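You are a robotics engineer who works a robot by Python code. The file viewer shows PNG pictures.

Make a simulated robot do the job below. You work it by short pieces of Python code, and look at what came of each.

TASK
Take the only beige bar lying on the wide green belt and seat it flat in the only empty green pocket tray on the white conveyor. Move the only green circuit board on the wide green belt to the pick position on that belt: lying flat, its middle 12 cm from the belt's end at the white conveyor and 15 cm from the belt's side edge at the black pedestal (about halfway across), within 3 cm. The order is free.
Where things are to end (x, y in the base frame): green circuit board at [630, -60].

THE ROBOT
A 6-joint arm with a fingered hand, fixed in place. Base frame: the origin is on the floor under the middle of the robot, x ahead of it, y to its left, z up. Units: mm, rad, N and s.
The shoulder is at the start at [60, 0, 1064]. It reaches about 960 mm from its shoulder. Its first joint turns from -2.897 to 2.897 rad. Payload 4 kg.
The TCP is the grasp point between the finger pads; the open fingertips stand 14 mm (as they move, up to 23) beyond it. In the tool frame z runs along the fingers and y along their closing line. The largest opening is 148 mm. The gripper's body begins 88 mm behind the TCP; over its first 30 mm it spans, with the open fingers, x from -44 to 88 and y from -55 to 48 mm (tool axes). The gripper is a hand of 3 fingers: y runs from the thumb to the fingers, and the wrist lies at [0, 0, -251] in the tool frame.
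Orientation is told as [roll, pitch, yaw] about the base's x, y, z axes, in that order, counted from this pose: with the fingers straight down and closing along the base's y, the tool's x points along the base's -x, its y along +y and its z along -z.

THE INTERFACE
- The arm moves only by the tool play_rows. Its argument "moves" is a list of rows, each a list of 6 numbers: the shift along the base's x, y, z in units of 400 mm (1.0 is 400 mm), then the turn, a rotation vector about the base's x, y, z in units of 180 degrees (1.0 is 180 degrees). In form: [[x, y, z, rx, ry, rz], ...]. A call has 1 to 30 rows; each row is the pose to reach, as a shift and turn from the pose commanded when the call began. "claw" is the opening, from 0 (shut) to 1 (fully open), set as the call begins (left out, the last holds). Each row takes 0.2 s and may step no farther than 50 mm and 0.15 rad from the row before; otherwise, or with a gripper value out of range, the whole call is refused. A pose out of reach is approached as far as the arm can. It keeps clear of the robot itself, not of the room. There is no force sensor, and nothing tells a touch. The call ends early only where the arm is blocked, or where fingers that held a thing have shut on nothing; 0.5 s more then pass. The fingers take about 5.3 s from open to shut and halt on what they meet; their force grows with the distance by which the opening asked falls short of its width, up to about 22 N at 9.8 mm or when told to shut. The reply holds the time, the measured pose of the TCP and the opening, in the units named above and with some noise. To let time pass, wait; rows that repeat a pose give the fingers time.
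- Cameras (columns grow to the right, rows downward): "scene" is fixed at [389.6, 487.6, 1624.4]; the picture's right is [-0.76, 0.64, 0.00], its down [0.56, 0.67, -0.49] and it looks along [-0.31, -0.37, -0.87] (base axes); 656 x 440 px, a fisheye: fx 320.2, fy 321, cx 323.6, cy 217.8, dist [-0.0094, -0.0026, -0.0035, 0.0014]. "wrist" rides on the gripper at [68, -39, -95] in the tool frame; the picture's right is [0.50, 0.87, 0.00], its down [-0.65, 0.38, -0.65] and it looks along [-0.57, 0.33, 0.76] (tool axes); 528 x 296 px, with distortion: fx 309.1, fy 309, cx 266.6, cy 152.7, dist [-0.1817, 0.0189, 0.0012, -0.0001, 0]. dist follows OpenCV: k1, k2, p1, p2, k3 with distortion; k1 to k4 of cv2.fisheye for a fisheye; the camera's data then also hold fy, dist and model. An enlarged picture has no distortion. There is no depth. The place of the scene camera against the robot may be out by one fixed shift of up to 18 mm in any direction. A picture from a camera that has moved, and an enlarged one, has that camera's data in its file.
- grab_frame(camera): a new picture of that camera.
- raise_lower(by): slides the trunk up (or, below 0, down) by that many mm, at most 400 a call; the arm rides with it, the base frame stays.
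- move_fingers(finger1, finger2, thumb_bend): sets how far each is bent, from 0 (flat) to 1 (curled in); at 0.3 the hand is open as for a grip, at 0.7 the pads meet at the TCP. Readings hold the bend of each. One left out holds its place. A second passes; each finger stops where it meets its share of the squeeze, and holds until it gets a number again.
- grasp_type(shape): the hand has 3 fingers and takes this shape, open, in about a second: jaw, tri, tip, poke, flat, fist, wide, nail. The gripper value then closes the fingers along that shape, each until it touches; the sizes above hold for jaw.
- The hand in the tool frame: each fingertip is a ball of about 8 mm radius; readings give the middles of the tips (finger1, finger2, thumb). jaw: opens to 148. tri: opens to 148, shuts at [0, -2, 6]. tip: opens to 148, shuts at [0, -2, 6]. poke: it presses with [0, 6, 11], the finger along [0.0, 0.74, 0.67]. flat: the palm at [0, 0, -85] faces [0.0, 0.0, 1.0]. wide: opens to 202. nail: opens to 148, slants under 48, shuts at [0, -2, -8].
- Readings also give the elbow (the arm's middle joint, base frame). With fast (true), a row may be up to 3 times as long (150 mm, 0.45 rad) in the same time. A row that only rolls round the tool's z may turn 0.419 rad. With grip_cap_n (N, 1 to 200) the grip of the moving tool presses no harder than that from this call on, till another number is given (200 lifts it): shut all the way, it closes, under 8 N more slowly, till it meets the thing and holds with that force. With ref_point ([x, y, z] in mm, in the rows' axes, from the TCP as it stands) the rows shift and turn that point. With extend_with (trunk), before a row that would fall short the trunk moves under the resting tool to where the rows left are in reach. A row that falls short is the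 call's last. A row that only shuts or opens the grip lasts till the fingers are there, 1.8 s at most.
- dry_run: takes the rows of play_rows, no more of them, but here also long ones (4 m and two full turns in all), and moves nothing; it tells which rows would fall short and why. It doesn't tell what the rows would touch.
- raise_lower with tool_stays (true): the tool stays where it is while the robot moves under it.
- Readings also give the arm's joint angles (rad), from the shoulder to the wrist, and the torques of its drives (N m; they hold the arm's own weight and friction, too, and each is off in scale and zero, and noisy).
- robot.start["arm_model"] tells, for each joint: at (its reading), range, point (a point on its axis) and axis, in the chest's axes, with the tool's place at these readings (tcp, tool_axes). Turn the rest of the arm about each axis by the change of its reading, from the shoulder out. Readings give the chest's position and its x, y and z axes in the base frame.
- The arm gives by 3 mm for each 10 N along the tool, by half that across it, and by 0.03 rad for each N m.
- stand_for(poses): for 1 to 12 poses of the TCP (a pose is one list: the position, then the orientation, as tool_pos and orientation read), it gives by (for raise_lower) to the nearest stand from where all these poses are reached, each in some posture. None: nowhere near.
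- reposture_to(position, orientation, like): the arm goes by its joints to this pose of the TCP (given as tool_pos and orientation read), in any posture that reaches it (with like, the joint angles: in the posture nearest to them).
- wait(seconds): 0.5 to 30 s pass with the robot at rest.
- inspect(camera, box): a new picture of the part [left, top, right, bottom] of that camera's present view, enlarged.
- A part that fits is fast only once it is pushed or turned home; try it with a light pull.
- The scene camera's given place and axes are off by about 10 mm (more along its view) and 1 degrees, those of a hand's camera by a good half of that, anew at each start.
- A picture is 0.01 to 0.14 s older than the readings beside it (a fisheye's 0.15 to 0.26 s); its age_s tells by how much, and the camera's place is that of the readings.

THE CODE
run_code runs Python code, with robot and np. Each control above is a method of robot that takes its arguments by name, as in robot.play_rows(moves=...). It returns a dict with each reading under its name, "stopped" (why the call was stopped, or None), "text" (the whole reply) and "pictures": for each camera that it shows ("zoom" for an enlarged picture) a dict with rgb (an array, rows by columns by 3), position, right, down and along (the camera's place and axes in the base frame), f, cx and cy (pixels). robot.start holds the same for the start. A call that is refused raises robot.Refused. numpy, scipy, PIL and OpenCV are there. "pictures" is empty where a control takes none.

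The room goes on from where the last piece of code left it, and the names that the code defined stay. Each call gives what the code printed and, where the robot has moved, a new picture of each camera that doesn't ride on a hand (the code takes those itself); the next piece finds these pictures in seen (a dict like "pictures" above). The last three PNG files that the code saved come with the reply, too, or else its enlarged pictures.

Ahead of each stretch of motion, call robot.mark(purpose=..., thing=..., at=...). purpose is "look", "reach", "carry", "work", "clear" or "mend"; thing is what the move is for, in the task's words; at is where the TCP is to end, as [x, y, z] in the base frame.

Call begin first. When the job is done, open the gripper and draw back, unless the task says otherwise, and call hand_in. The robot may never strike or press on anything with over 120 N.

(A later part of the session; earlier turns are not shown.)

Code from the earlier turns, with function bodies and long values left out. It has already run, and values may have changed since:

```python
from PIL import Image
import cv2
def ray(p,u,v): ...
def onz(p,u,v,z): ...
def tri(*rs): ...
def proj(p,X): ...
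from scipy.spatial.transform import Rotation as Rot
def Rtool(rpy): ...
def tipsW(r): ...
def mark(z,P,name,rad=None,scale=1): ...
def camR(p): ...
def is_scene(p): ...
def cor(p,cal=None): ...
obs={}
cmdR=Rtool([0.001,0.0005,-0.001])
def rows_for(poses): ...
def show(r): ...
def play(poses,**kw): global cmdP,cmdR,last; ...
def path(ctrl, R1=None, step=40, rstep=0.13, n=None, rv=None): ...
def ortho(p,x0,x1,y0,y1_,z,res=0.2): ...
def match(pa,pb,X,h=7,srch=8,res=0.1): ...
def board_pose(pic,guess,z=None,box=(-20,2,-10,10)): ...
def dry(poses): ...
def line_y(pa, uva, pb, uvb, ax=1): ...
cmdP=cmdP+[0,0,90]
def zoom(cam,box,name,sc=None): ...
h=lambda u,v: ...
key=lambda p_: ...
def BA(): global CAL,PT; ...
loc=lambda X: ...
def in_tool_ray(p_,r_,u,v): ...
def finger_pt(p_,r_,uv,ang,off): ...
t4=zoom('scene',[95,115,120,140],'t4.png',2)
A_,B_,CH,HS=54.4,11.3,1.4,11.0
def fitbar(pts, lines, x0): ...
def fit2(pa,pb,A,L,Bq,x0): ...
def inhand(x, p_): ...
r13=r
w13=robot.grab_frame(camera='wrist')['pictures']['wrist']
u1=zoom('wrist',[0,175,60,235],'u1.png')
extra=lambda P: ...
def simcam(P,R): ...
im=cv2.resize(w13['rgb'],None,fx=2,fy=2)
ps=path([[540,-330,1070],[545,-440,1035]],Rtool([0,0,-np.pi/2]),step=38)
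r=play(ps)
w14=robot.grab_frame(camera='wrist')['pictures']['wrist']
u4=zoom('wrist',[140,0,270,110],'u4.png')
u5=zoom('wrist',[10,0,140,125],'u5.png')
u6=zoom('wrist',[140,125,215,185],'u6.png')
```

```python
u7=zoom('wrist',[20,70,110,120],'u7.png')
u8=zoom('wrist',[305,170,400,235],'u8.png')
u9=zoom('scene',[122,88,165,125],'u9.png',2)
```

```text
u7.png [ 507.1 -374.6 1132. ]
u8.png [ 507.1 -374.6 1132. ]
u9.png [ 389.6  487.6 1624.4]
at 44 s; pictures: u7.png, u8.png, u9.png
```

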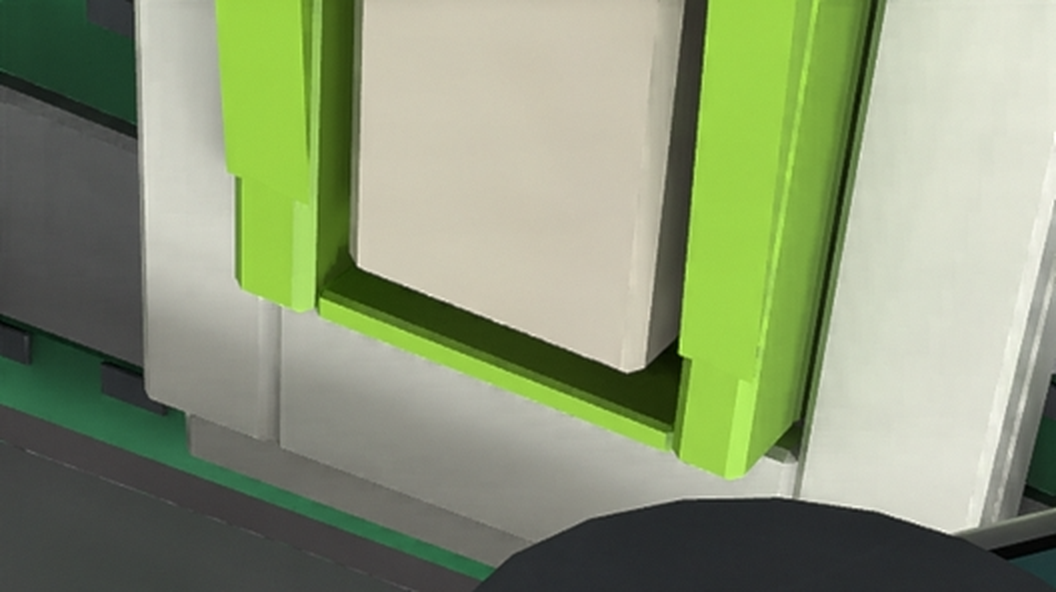

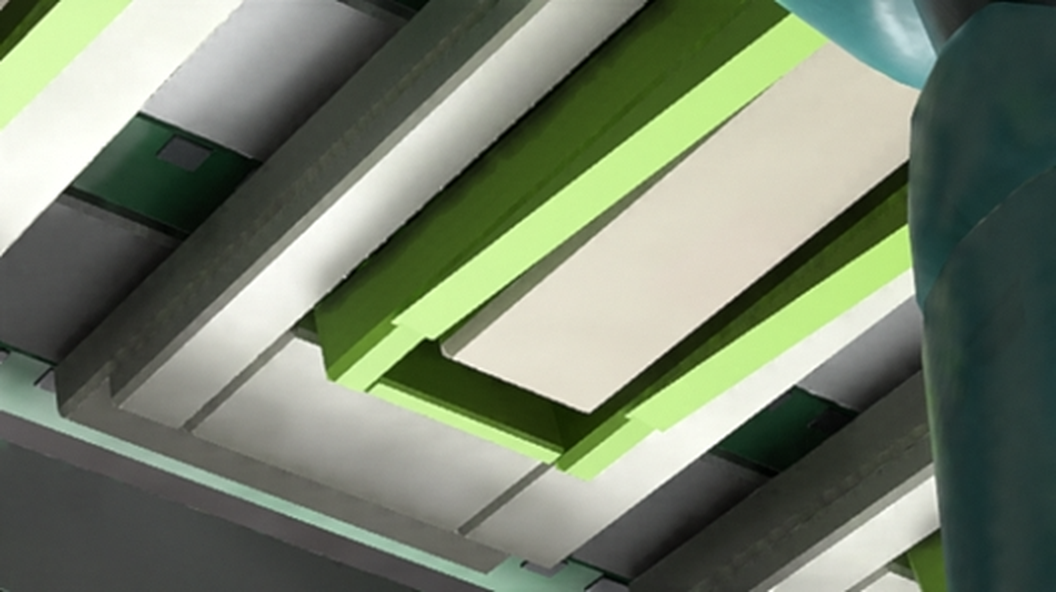

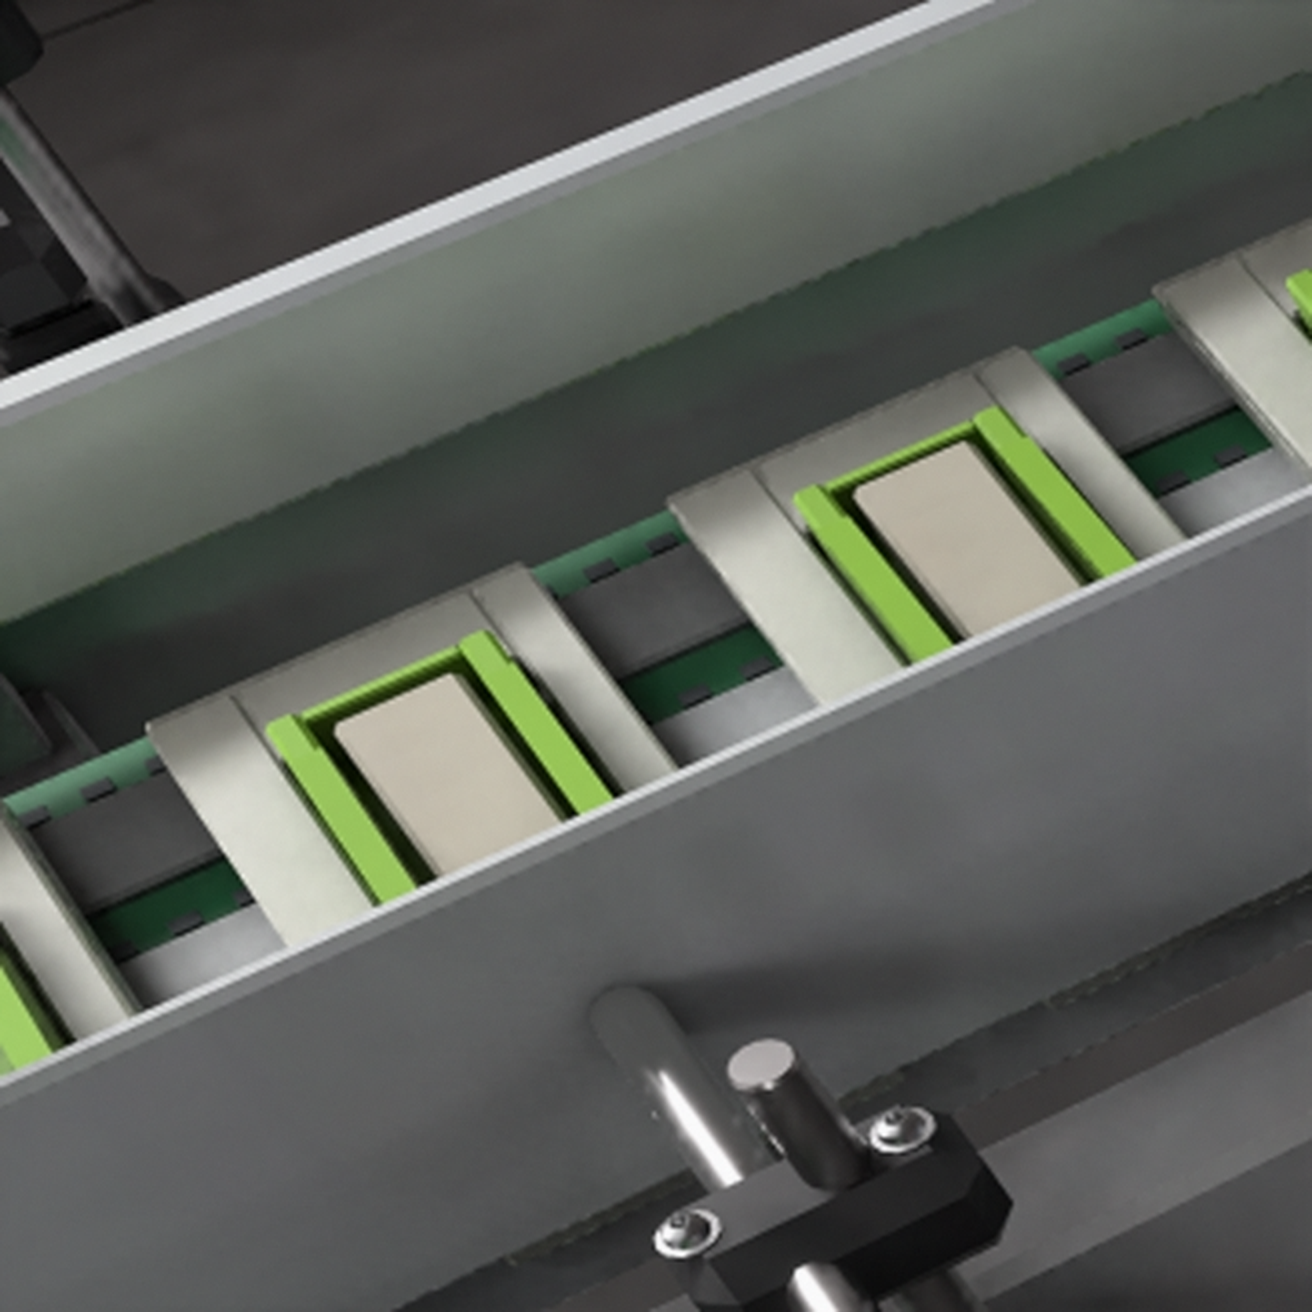

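```python
for n,ua,ub_ in [('Lxo',(243,290),(485,631)),('Lxi',(292,310),(460,640)),('LXi',(678,459),(292,714)),('LXo',(725,477),(267,724)),('Lb0',(358,267),(451,673)),('Lb1',(620,370),(336,724))]:
    obs[n]=[(u7,h(*ua),1.5),(u9,h(*ub_),1.5)]
for n,ua,ub_ in [('Rxo',(334,381),(156,805)),('Rxi',(364,393),(127,817)),('Rb0',(454,358),(116,865))]:
    obs[n]=[(u8,h(*ua),1.5),(t4,h(*ub_),1.5)]
obs['pXo'].append((u6,h(629,312),2))
ex1=extra
extra=lambda P:ex1(P)+[(P[n][2]-P['pXo'][2])/0.2 for n in ('Lxo','Lxi','LXi','LXo','Rxo','Rxi')]+[(P[n][2]-P['Lb0'][2])/0.2 for n in ('Lb1','Rb0')]
o=BA()
print('near wall inner',line_y(u4,h(600,153),t4,h(700,804),0))
print('far wall',line_y(w14,h(400,466),t4,h(656,150),0))
zp=PT['pXo'][2]
```

```text
cal [-8.0, 26.53, 36.38, 1.17, 0.26, -1.59, 2.53, -4.86, 4.56, 0.47, -3.36, -2.61] 
sd [1.5 1.7 1.7 0.1 0.1 0.1 0.7 0.8 1.  0.1 0.1 0.1] cost 4702.977861371702 n 98
b0 [494.    5.6 936.4] [0.7 0.9 1.2]
b1 [493.5  31.8 936.4] [0.7 0.9 1.2]
b2 [604.1  33.4 936.3] [0.8 0.8 1.2]
b3 [605.7   8.4 936.4] [0.8 1.  1.2]
bar0 [499.8 444.4 926.5] [0.9 0.9 2. ]
bar1 [481.1 458.2 926.3] [0.9 1.  2. ]
t0 [539.1  18.7 936.4] [0.6 0.7 1.2]
t1 [548.1  19.4 936.4] [0.6 0.7 1.2]
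t2 [561.3  18.5 936.3] [0.6 0.7 1.2]
u0 [570.6 -77.7 936.5] [0.6 0.8 1.2]
u1 [578.7 -76.  936.5] [0.6 0.8 1.2]
bar2 [548.9 549.2 926.6] [1.2 1.5 2. ]
bar3 [568.2 536.  926.9] [1.2 1.4 2. ]
pXo [ 514.9 -499.   987.3] [1.  1.2 1.4]
pXi [ 524.5 -502.5  987.2] [1.  1.4 1.4]
pxi [ 495.6 -504.   987.3] [1.  1.4 1.4]
pxo [ 491.4 -504.   987.3] [1.  1.4 1.4]
fl [ 522.2 -495.9  979.6] [1.1 4.  2.4]
scr [ 470.8 -252.  1043.7] [ 1.  10.6  7.6]
e0 [577.6 -68.9 936.2] [0.8 0.9 1.2]
e1 [583.1 -94.5 936.2] [0.8 0.9 1.2]
Lxo [ 405.4 -509.6  986.3] [0.9 1.2 1.4]
Lxi [ 408.6 -509.2  986.5] [0.9 1.2 1.4]
LXi [ 433.3 -505.8  987.2] [0.9 1.2 1.4]
LXo [ 436.5 -505.3  987.4] [0.9 1.2 1.4]
Lb0 [ 411.6 -504.6  984.8] [0.9 1.2 1.5]
Lb1 [ 428.  -503.   984.8] [0.9 1.2 1.5]
Rxo [ 599.3 -488.5  988.2] [1.1 1.2 1.4]
Rxi [ 602.4 -488.6  988.1] [1.1 1.2 1.4]
Rb0 [ 607.2 -483.7  985.6] [1.1 1.2 1.5]
[[ 5.1  0.8 -2.4 -0.3  1.1  0.6]
 [ 3.2  8.4 -1.8 -0.9 -0.  -0.3]
 [-0.4  3.   0.8 -0.2 -0.  -0. ]
 [-1.6  0.3 -1.6  0.  -0.1 -0. ]
 [ 6.1 -5.9  3.4  0.4  0.5  0.2]
 [-6.  -9.9  2.   1.1 -1.3 -0.5]
 [-6.3  3.  -0.3 -0.1 -0.2 -0. ]]
near wall inner [ 501.9 -421.5  999.3]
far wall [ 516.5 -406.1 1103.4]
at 44 s; pictures: none, as the robot has not moved
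```

```python
CAL=np.array([-6.45, 8.41, 43.3, -0.91, 0.47, -0.7, -0.71, 1.23, -2.47, 0.1, -0.49, 0.38])
for n in ('pXo','pXi','pxi','pxo','Lxo','Lxi','LXi','LXo','Lb0','Lb1','Rxo','Rxi','Rb0'):
    print(n,[onz(cor(p_),*uv,921) for p_,uv,_ in obs[n]])
for q in (u4,u5,u6,u7,u8,u9): print(q['f'],q['cx'],q['cy'],q['right'],q['along'])
ims=[ortho(q,370,660,-610,-420,921,0.45) for q in (w14,u5,u9,t4)]
Image.fromarray(np.vstack([np.hstack(ims[:2]),np.hstack(ims[2:])])).save('o.png')
```

```text
pXo [array([ 531.9, -575.9,  921. ]), array([ 532.1, -575.7,  921. ]), array([ 534.1, -576.6,  921. ])]
pXi [array([ 526.7, -575.3,  921. ]), array([ 527.4, -575.9,  921. ])]
pxi [array([ 493.9, -576.2,  921. ]), array([ 494.4, -576.8,  921. ])]
pxo [array([ 489. , -575.9,  921. ]), array([ 489.7, -576.7,  921. ])]
Lxo [array([ 384.8, -577. ,  921. ]), array([ 384.6, -576.9,  921. ])]
Lxi [array([ 388.9, -577.1,  921. ]), array([ 389.4, -577.4,  921. ])]
LXi [array([ 422.8, -576.9,  921. ]), array([ 422.3, -577. ,  921. ])]
LXo [array([ 427.2, -576.8,  921. ]), array([ 427. , -577.2,  921. ])]
Lb0 [array([ 394.3, -568.8,  921. ]), array([ 394.3, -569.3,  921. ])]
Lb1 [array([ 416.9, -568.6,  921. ]), array([ 416.8, -569. ,  921. ])]
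Rxo [array([ 705. , -576.7,  921. ]), array([ 594.4, -575.6,  921. ])]
Rxi [array([ 709.9, -576.7,  921. ]), array([ 599.3, -575.7,  921. ])]
Rb0 [array([ 715.4, -565.3,  921. ]), array([ 604.4, -564.6,  921. ])]
735.6 424.5 398.2 [ 0.9  0.5 -0. ] [ 0.3 -0.6 -0.8]
518.7 634.9 344.3 [ 0.9  0.5 -0. ] [ 0.3 -0.6 -0.8]
1475.3 700.5 137.0 [ 0.9  0.5 -0. ] [ 0.3 -0.6 -0.8]
1251.0 1196.9 419.7 [ 0.9  0.5 -0. ] [ 0.3 -0.6 -0.8]
1322.8 -118.9 -74.1 [ 0.9  0.5 -0. ] [ 0.3 -0.6 -0.8]
2447.2 1978.8 1347.9 [-0.8  0.6  0. ] [-0.3 -0.4 -0.9]
at 44 s; pictures: o.png
```

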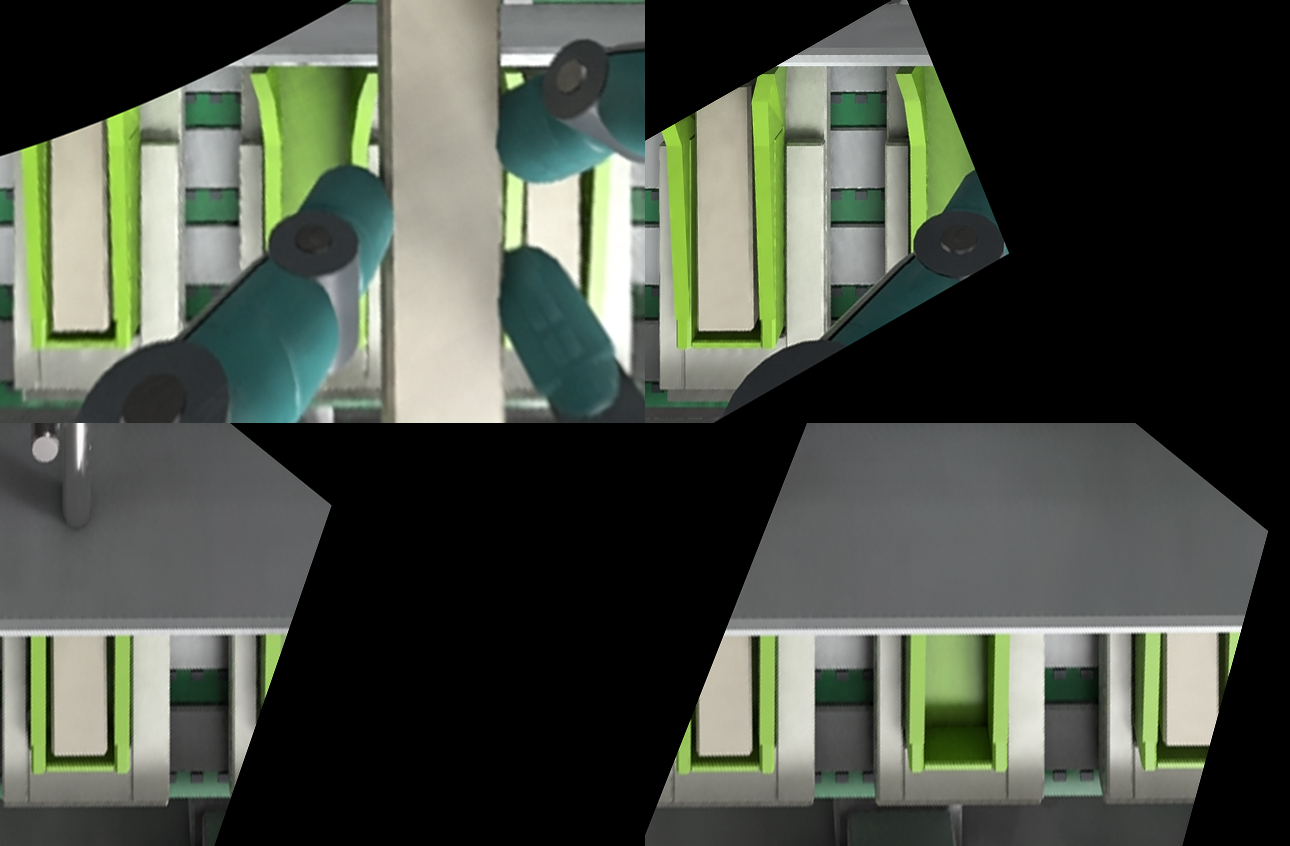

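```python
for n in ('Rxo','Rxi','Rb0'): del obs[n]
obs['pXo'].pop()
extra=lambda P:ex1(P)+[(P[n][2]-P['pXo'][2])/0.2 for n in ('Lxo','Lxi','LXi','LXo')]+[(P['Lb1'][2]-P['Lb0'][2])/0.2]
o=BA()
print('near wall inner',line_y(u4,h(600,150),t4,h(700,804),0))
print('far wall',line_y(w14,h(400,466),t4,h(656,147),0),line_y(w14,h(400,466),u9,h(656,124),0))
pitch=np.mean([PT[a_][0]-PT[b_][0] for a_,b_ in [('pXo','LXo'),('pXi','LXi'),('pxi','Lxi'),('pxo','Lxo')]]);print(pitch)
def st(ua,ub_):
    o_,d_=ray(cor(u5),*h(*ub_));return tri(ray(cor(u4),*h(*ua)),(o_+[pitch,0,0],d_))
print('+x wall inner: end',st((767,275),(622,-2)),'knee1',st((704,331),(597,57)),'knee2',st((632,428),(588,166)))
print('-x wall inner knee2',st((433,333),(386,68)),'pallet pad',st((676,451),(669,208)))
for uv,z in [((433,333),928),((370,500),926),((632,428),928),((612,466),927),((498,150),908),((440,320),908)]: print(uv,onz(cor(u4),*h(*uv),z))
print('end wall inner top',onz(cor(u7),*h(500,358),919.5),onz(cor(u1),*h(330,283),919.5),line_y(u7,h(500,358),u1,h(330,283),0))
```

```text
cal [-6.37, 8.3, 43.3, -0.92, 0.46, -0.71, -0.77, 1.22, -2.41, 0.09, -0.48, 0.37] 
sd [2.  1.7 1.8 0.1 0.2 0.1 0.8 0.9 1.1 0.1 0.1 0.1] cost 14.759002200683542 n 90
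b0 [488.3  14.2 941.7] [0.8 0.9 1.2]
b1 [488.4  39.8 941.7] [0.8 0.9 1.2]
b2 [597.9  39.6 941.8] [0.8 0.9 1.2]
b3 [598.6  14.6 941.7] [0.9 1.  1.2]
bar0 [499.2 447.4 951.4] [0.9 1.  2. ]
bar1 [481.3 461.  951.4] [0.9 1.  2. ]
t0 [533.2  26.  941.7] [0.6 0.7 1.2]
t1 [542.2  26.6 941.7] [0.6 0.7 1.2]
t2 [555.1  25.5 941.7] [0.7 0.7 1.2]
u0 [563.4 -69.7 941.8] [0.7 0.8 1.2]
u1 [571.3 -68.1 941.8] [0.7 0.8 1.2]
bar2 [547.  546.8 951.3] [1.2 1.5 2.1]
bar3 [564.8 533.3 951.3] [1.2 1.4 2. ]
pXo [ 532.4 -575.4  921.4] [1.2 2.2 2.1]
pXi [ 527.5 -575.4  921.3] [1.2 2.3 2.1]
pxi [ 494.7 -576.2  921.3] [1.2 2.2 2.1]
pxo [ 489.8 -576.1  921.3] [1.2 2.2 2.1]
fl [ 525.4 -567.3  913.1] [1.4 6.4 4.1]
scr [ 478.9 -443.4  884.5] [ 2.1 21.5 16.4]
e0 [572.4 -58.5 941.8] [0.8 0.9 1.2]
e1 [577.1 -83.7 941.7] [0.8 1.  1.2]
Lxo [ 385.  -576.7  921.3] [1.2 1.9 2.1]
Lxi [ 389.2 -576.8  921.4] [1.1 1.9 2.1]
LXi [ 422.8 -576.6  921.3] [1.1 1.9 2.1]
LXo [ 427.3 -576.6  921.4] [1.1 1.9 2.1]
Lb0 [ 394.6 -568.3  921.6] [1.1 1.8 2.1]
Lb1 [ 417.1 -568.2  921.6] [1.1 1.9 2.1]
[[ 0.1 -0.4  0.3  0.  -0.  -0. ]
 [ 0.2  0.4  0.1 -0.   0.   0. ]
 [ 0.2 -0.1  0.   0.   0.   0. ]
 [-0.4 -0.5 -0.5  0.  -0.   0. ]
 [ 0.1  0.3 -0.1 -0.  -0.  -0. ]
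 [-0.1 -0.   0.   0.  -0.   0. ]
 [-0.1  0.4  0.1 -0.  -0.  -0. ]]
near wall inner [ 507.3 -429.1  978.2]
far wall [ 571.1 -616.9  968.8] [ 564.7 -592.7  985.3]
105.04569740304652
+x wall inner: end (array([ 533.5, -446.7,  939.3]), [np.float64(0.22403101822391389), np.float64(0.22403101822361796)]) knee1 (array([ 529.9, -458.9,  936.5]), [np.float64(0.03042045307876332), np.float64(0.030420453078898697)]) knee2 (array([ 527.9, -480.9,  929.8]), [np.float64(0.07710568864983028), np.float64(0.0771056886498245)])
-x wall inner knee2 (array([ 496.9, -480.4,  931.9]), [np.float64(0.010999238856902837), np.float64(0.010999238856745995)]) pallet pad (array([ 537.3, -488.3,  916.1]), [np.float64(0.1481332826157913), np.float64(0.14813328261576914)])
(433, 333) [ 496.7 -482.4  928. ]
(370, 500) [ 497.1 -515.1  926. ]
(632, 428) [ 528.1 -481.8  928. ]
(612, 466) [ 528.2 -489.8  927. ]
(498, 150) [ 494.7 -461.2  908. ]
(440, 320) [ 496.  -490.3  908. ]
end wall inner top [ 405.9 -574.4  919.5] [ 509.5 -573.4  919.5] [ 405.5 -575.3  918.6]
at 44 s; pictures: none, as the robot has not moved
```

```python
v8=zoom('wrist',[280,0,370,50],'v8.png')
v9=zoom('wrist',[160,175,250,225],'v9.png')
for uv in [(436,0),(427,449),(579,14),(539,492)]: print(onz(cor(u5),*h(*uv),921.6))
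```

```text
v8.png [ 507.1 -374.6 1132. ]
v9.png [ 507.1 -374.6 1132. ]
[ 393.4 -469.8  921.6]
[ 394.8 -567.5  921.6]
[ 415.2 -459.7  921.6]
[ 418.  -567.   921.6]
at 44 s; pictures: v8.png, v9.png
```

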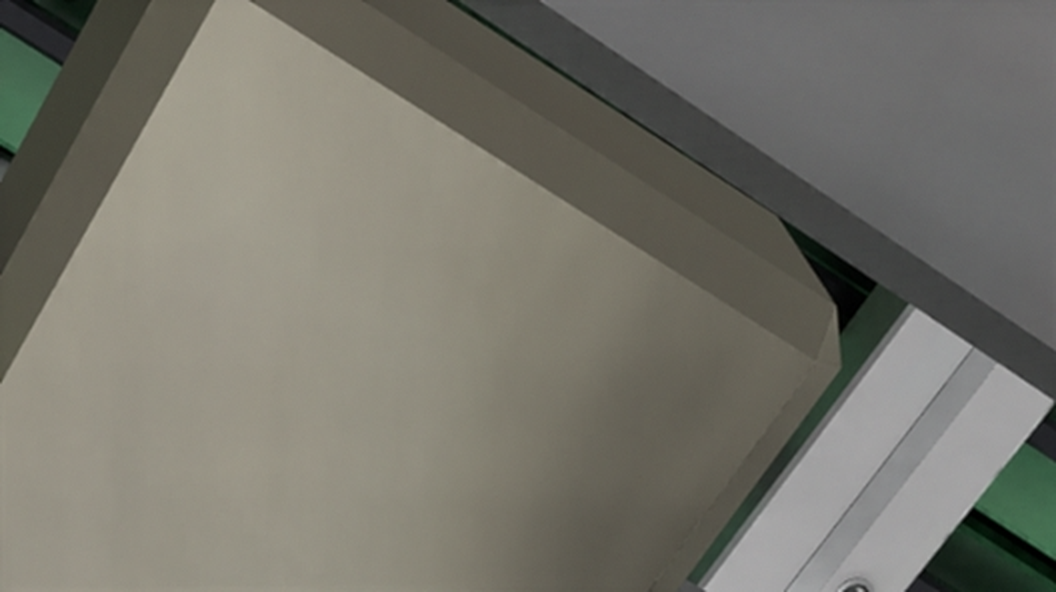

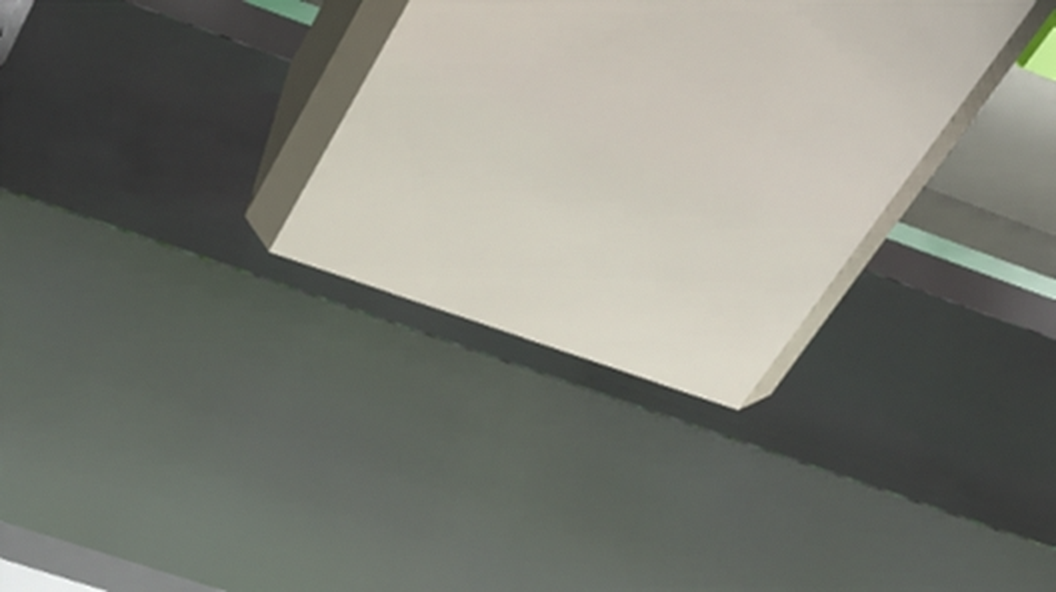

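```python
a,b,c=A_,B_,CH
x=fit2(v8,v9,[(816,361),(836,306),(841,367),(778,215)],[(216,0),(0,382),(98,0),(152,0)],[(269,250),(738,409),(246,215),(771,394),(290,66)],[536,-441,1031,0,0,-90])
ih=inhand(x,v8)
goal=np.array([511.9,-514.0])
dyaw=np.radians(-90.3-x[5])
Rn=Rot.from_rotvec([0,0,dyaw]).as_matrix()@cmdR
T=cmdP+np.r_[goal-x[:2],960-1036.9];print(T,np.degrees(dyaw))
ps=path([T+[0,0,80],T+[0,0,65],T],Rn,n=11);print(np.array([q[0] for q in ps]));dry(ps)
```

```text
bar [537.06, -443.63, 1033.03, 0.13, 0.43, -89.22] rms 0.82
[ 519.8 -510.4  958.1] -1.0825203324187243
[[ 543.3 -444.7 1035.2]
 [ 540.  -454.1 1035.4]
 [ 534.9 -468.1 1035. ]
 [ 530.  -482.1 1033.1]
 [ 525.3 -495.2 1028. ]
 [ 521.9 -504.6 1017.1]
 [ 520.5 -508.6 1002.9]
 [ 520.  -510.   988. ]
 [ 519.9 -510.3  973. ]
 [ 519.8 -510.4  963.1]
 [ 519.8 -510.4  958.1]]
every row is in reach
fingertips at the last pose, as now bent (base frame): [[528.0, -494.0, 954.0], [529.0, -527.0, 954.0], [491.0, -510.0, 954.0]]
--
at 44 s; pictures: scene
```

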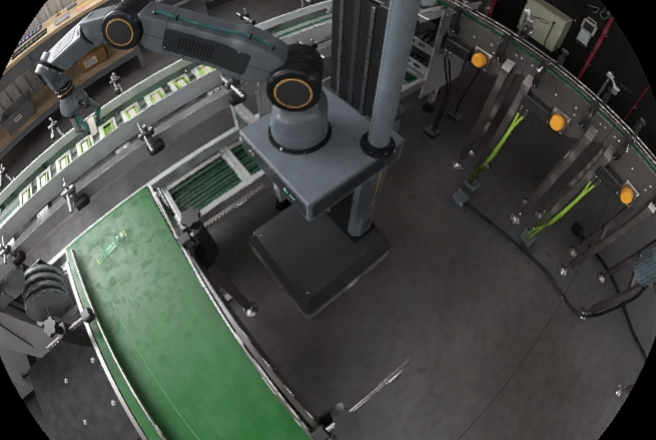

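```python
robot.mark(purpose='carry',thing='beige bar',at=[520,-512,944])
r=play(ps);show(r);r15=r
def barnow(p_):
    Rc=camR(p_);return p_['position']+Rc@ih[0],Rc@ih[1]
q1=zoom('wrist',[130,0,420,230],'q1.png')
Pb,Rb=barnow(q1);print(Pb,Rot.from_matrix(Rb).as_euler('xyz',degrees=True))
q2=zoom('wrist',[150,135,260,225],'q2.png')
q3=zoom('scene',[88,108,123,143],'q3.png',2)
```

```text
stopped None
time_s 46.8
tool_pos [521.4, -509.4, 957.2]
orientation [-0.002, 0.0, -1.584]
gripper_width 34.9
bend [0.65, 0.64, 0.59]
fingertips [[16.2, 9.3, 4.4], [-16.7, 8.9, 5.9], [0.0, -27.4, 4.7]]
joint angles [0.836, 1.182, 0.0, 0.695, -0.438, 1.503, -1.258]
joint torques [0.35, -26.44, -0.31, -6.76, 0.09, -0.04, 0.09]
chest position [0.3, -1.0, 1154.3]
q1.png [ 482.6 -441.4 1052.6]
[ 511.4 -510.8  953.5] [  0.2   0.6 -90.3]
q2.png [ 482.6 -441.4 1052.6]
q3.png [ 389.6  487.6 1624.4]
at 47 s; pictures: scene, q1.png, q2.png, q3.png
```

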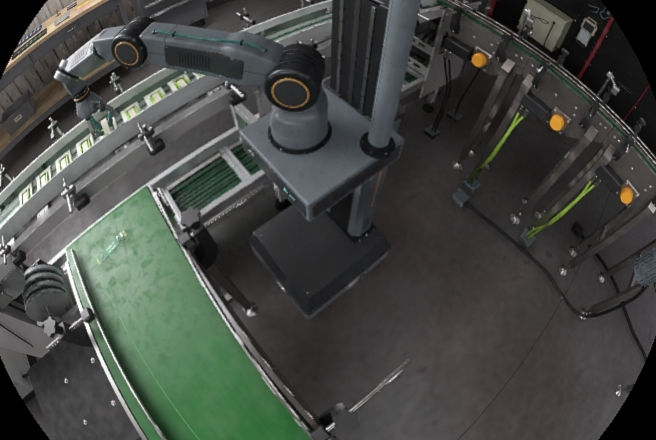

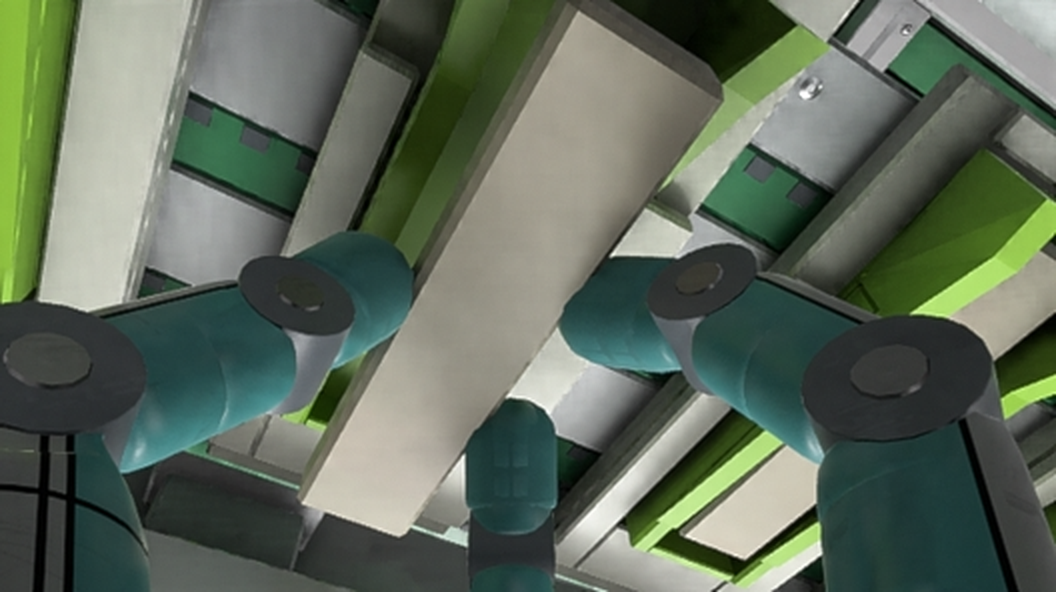

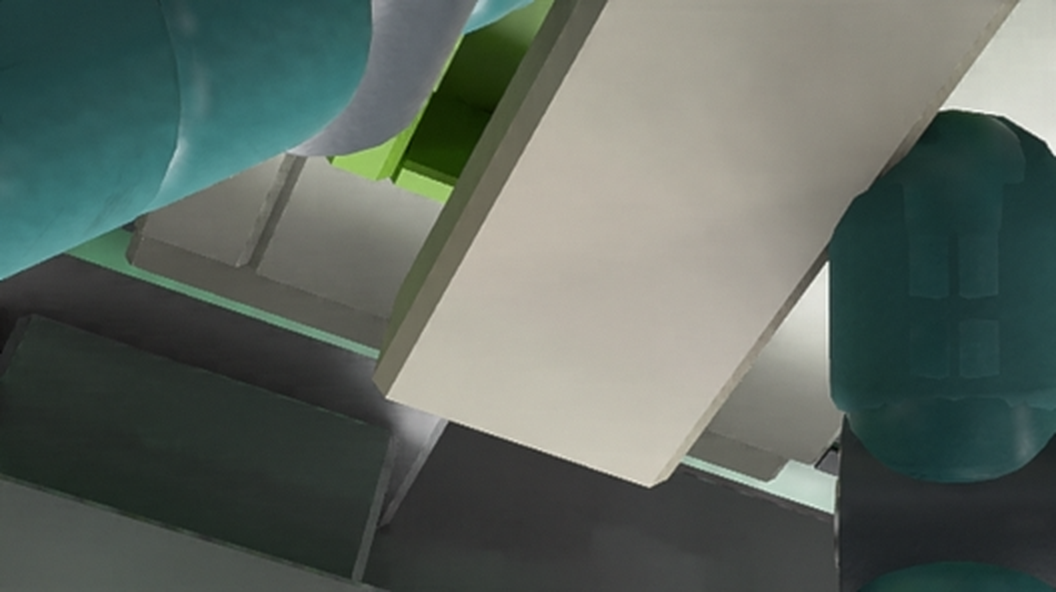

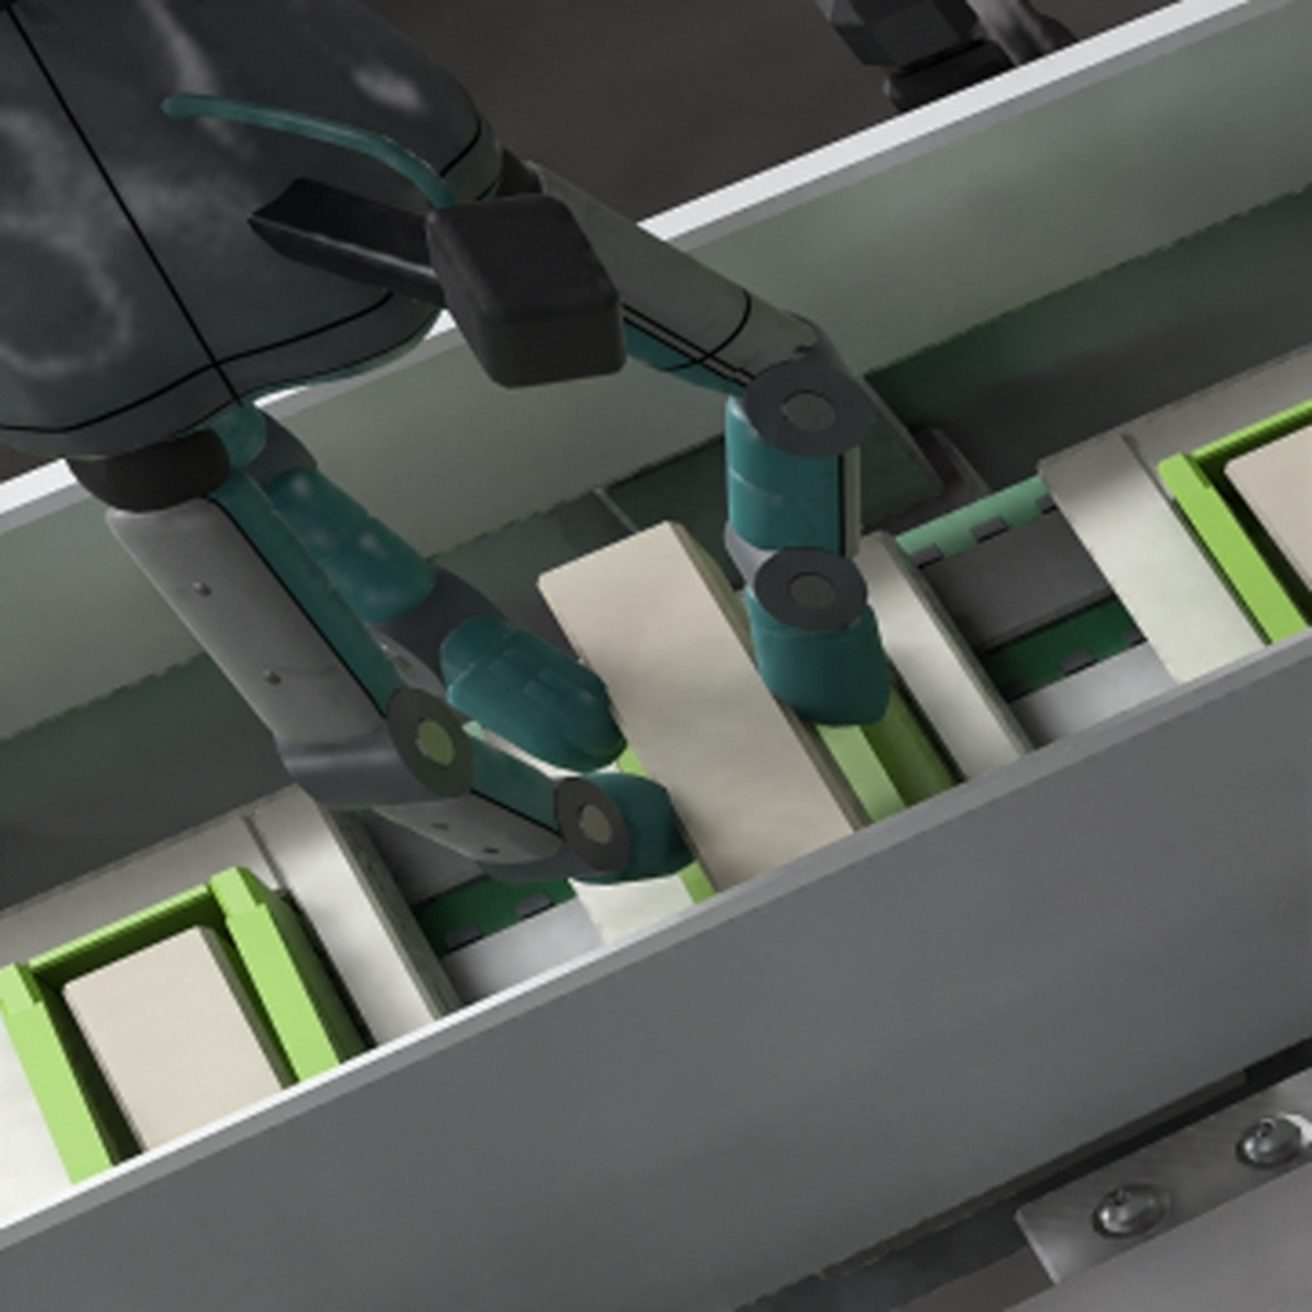

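```python
print('post',onz(cor(q2),*h(380,181),921.3),onz(cor(q2),*h(333,166),921.3),'endwall',onz(cor(q2),*h(425,177),919.3))
print('post tri',tri(ray(cor(q2),*h(380,181)),ray(cor(t4),*h(717,558)),ray(cor(u1),*h(211,246))))
print('knee2 -x',tri(ray(cor(q1),*h(470,97)),ray(cor(u4),*h(433,333))),onz(cor(q1),*h(470,97),931))
print('end +x',tri(ray(cor(q1),*h(797,25)),ray(cor(u4),*h(767,275))),onz(cor(q1),*h(797,25),939.3))
print('bar far corners',tri(ray(cor(q2),*h(386,398)),ray(cor(q3),*h(667,520))),tri(ray(cor(q2),*h(651,487)),ray(cor(q3),*h(538,578))))
print(np.array([Pb+Rb@m for m in [(A_,-B_,0),(A_,B_,0),(-A_,-B_,0),(-A_,B_,0)]]))
q4=zoom('wrist',[215,0,420,90],'q4.png')
im=np.clip((q4['rgb']/255.)**0.6*255,0,255).astype(np.uint8);Image.fromarray(im).resize((1056,592),Image.LANCZOS).save('q4.png')
```

```text
post [ 495.3 -574.3  921.3] [ 490.9 -574.6  921.3] endwall [ 499.1 -573.7  919.3]
post tri (array([ 494.4, -572.7,  923.1]), [np.float64(0.7465625952763821), np.float64(0.43891063908732636), np.float64(0.6935254442905306)])
knee2 -x (array([ 496.2, -479.5,  932.4]), [np.float64(0.8730631595412345), np.float64(0.8730631595412242)]) [ 495.7 -479.4  931. ]
end +x (array([ 532.6, -445.4,  940. ]), [np.float64(1.0213888868567607), np.float64(1.02138888685675)]) [ 532.1 -444.8  939.3]
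bar far corners (array([ 498.8, -559.4,  957.5]), [np.float64(0.2673267795394841), np.float64(0.26732677953956124)]) (array([ 521.7, -562.7,  954.9]), [np.float64(0.013823105014633685), np.float64(0.01382310501446744)])
[[ 499.8 -565.1  952.9]
 [ 522.4 -565.2  953. ]
 [ 500.3 -456.3  954. ]
 [ 522.9 -456.4  954.1]]
q4.png [ 482.6 -441.4 1052.6]
at 47 s; pictures: q4.png
```

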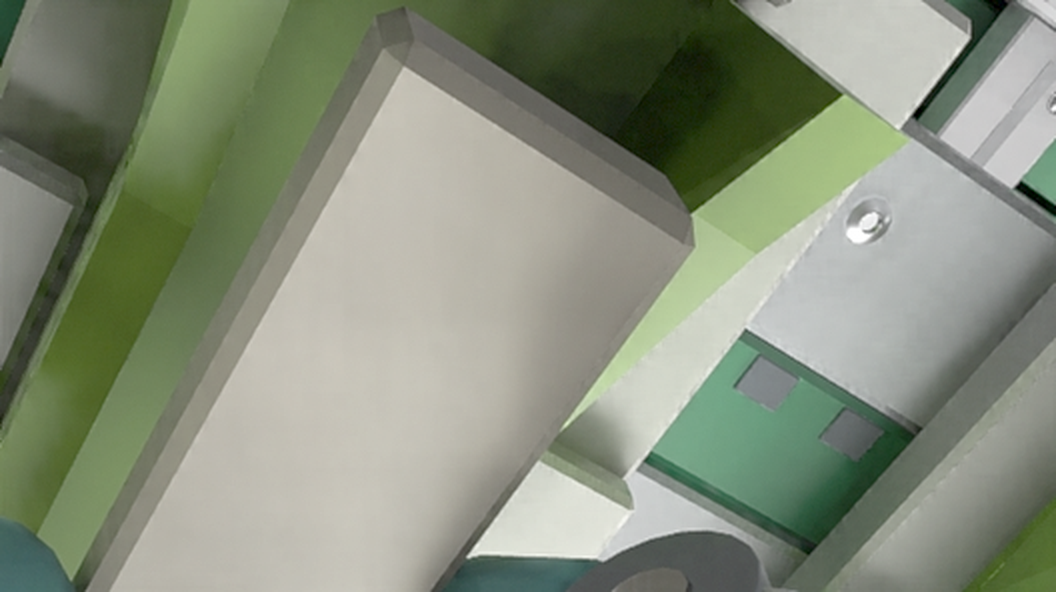

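```python
P0=cmdP.copy()
r=play([(P0+[0,-0.08*dz,-dz],cmdR) for dz in (5,9,12,13.5)]);show(r);print(cmdP);r16=r
q2=zoom('wrist',[150,135,260,225],'q2.png')
q4=zoom('wrist',[215,0,420,90],'q4.png')
im=np.clip((q4['rgb']/255.)**0.6*255,0,255).astype(np.uint8);Image.fromarray(im).resize((1056,592),Image.LANCZOS).save('q4.png')
Pb,Rb=barnow(q2);print(Pb,Rot.from_matrix(Rb).as_euler('xyz',degrees=True))
q3=zoom('scene',[88,108,123,143],'q3.png',2)
```

```text
stopped None
time_s 47.9
tool_pos [518.5, -511.7, 946.0]
orientation [-0.002, 0.002, -1.584]
gripper_width 34.9
bend [0.65, 0.64, 0.59]
fingertips [[16.2, 9.3, 4.4], [-16.7, 8.9, 5.9], [0.0, -27.4, 4.7]]
joint angles [0.84, 1.204, 0.0, 0.686, -0.431, 1.487, -1.255]
joint torques [0.81, -26.08, -0.39, -7.35, 0.02, 0.04, 0.01]
chest position [0.4, -1.0, 1154.3]
[ 519.8 -511.4  944.6]
q2.png [ 480.8 -443.9 1041.1]
q4.png [ 480.8 -443.9 1041.1]
[ 509.3 -513.2  941.9] [  0.1   0.6 -90.4]
q3.png [ 389.6  487.6 1624.4]
at 48 s; pictures: scene, q2.png, q4.png, q3.png
```

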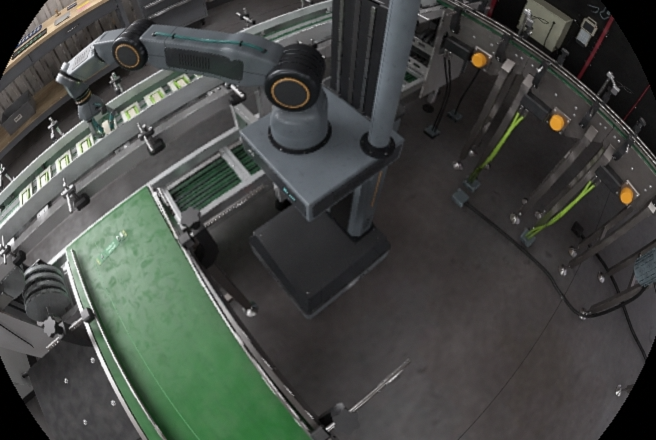

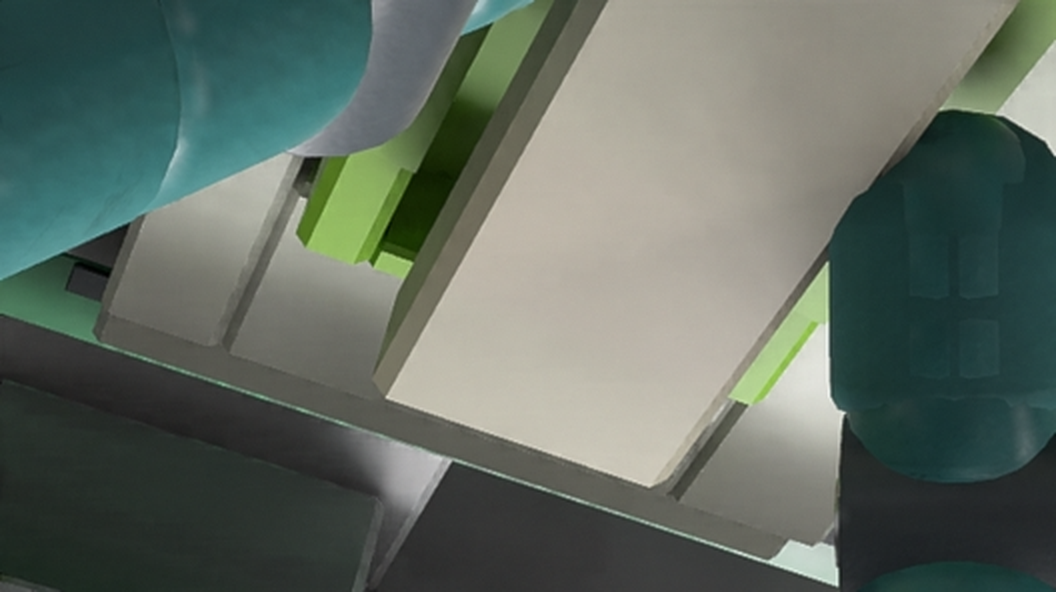

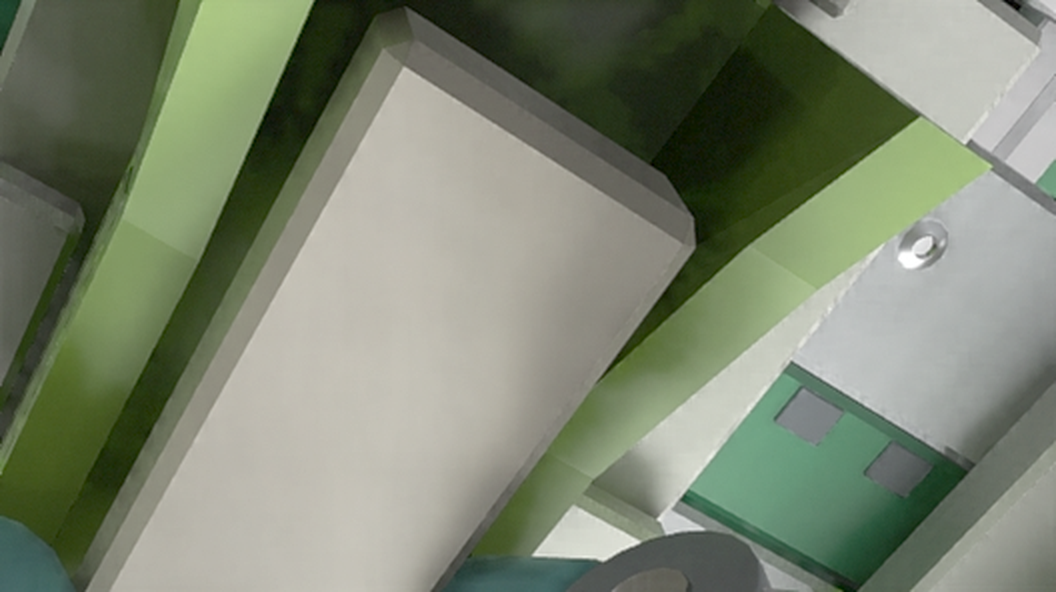

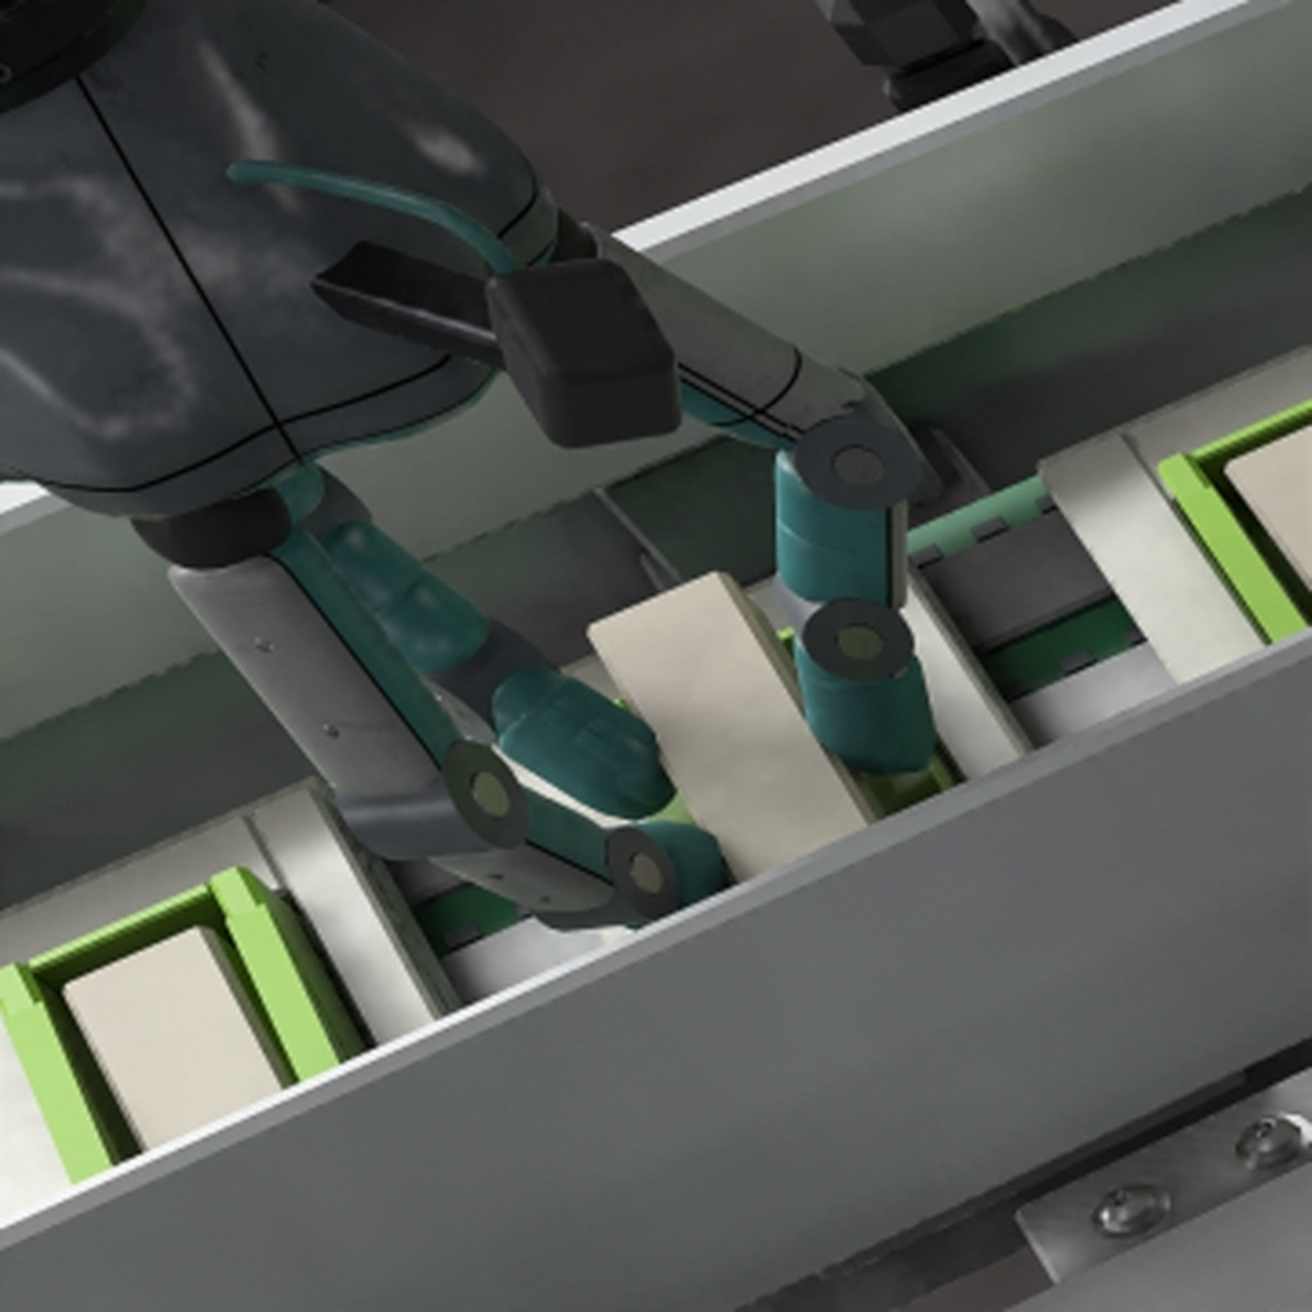

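```python
for dz in (0,1.5):
    print('posts',onz(cor(q2),*h(305,247),921.3+dz),onz(cor(q2),*h(356,265),921.3+dz),onz(cor(q2),*h(749,405),921.3+dz),'endwall',onz(cor(q2),*h(395,256),919.3+dz))
    print('knee2 inner',onz(cor(q4),*h(195,261),931+dz),onz(cor(q4),*h(549,454),931+dz),'outer',onz(cor(q4),*h(122,222),931+dz),onz(cor(q4),*h(592,477),931+dz))
print(tri(ray(cor(q4),*h(549,454)),ray(cor(u4),*h(632,428))),tri(ray(cor(q4),*h(195,261)),ray(cor(u4),*h(433,333))))
print(np.array([Pb+Rb@m for m in [(A_+CH,0,-12),(-33,0,-12)]]))
```

```text
posts [ 488.6 -575.8  921.3] [ 493.2 -575.8  921.3] [ 531.5 -576.1  921.3] endwall [ 496.2 -575.2  919.3]
knee2 inner [ 493.7 -479.5  931. ] [ 526.8 -479.4  931. ] outer [ 487.5 -479.5  931. ] [ 531.2 -479.4  931. ]
posts [ 488.5 -574.2  922.8] [ 493.1 -574.2  922.8] [ 530.9 -574.5  922.8] endwall [ 496.  -573.6  920.8]
knee2 inner [ 493.5 -479.   932.5] [ 526.2 -478.9  932.5] outer [ 487.4 -479.   932.5] [ 530.5 -478.9  932.5]
(array([ 527.6, -480.2,  930. ]), [np.float64(0.5662234646405272), np.float64(0.566223464640689)]) (array([ 495.4, -482. ,  926.5]), [np.float64(1.5977768685873717), np.float64(1.59777686858729)])
[[ 508.9 -568.9  929.3]
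 [ 509.6 -480.1  930.3]]
at 48 s; pictures: none, as the robot has not moved
```

```python
r=play([(cmdP+[0.9,0.3,-3],cmdR)]);show(r);print(cmdP);r17=r
q2=zoom('wrist',[150,135,260,225],'q2.png')
q4=zoom('wrist',[215,0,420,90],'q4.png')
im=np.clip((q4['rgb']/255.)**0.6*255,0,255).astype(np.uint8);Image.fromarray(im).resize((1056,592),Image.LANCZOS).save('q4.png')
Pb,Rb=barnow(q2);print(Pb,Rot.from_matrix(Rb).as_euler('xyz',degrees=True))
```

```text
stopped None
time_s 48.3
tool_pos [521.0, -512.4, 943.8]
orientation [-0.002, 0.0, -1.584]
gripper_width 35.0
bend [0.65, 0.64, 0.58]
fingertips [[15.8, 8.3, 5.0], [-16.7, 8.9, 5.9], [0.0, -27.4, 4.7]]
joint angles [0.838, 1.211, 0.0, 0.679, -0.431, 1.487, -1.255]
joint torques [0.41, -24.77, -0.26, -6.67, 0.09, -0.01, 0.02]
chest position [0.3, -0.8, 1154.4]
[ 520.7 -511.1  941.6]
q2.png [ 483.4 -444.8 1038.8]
q4.png [ 483.4 -444.8 1038.8]
[ 512.1 -514.1  939.6] [  0.2   0.6 -90.3]
at 48 s; pictures: scene, q2.png, q4.png
```

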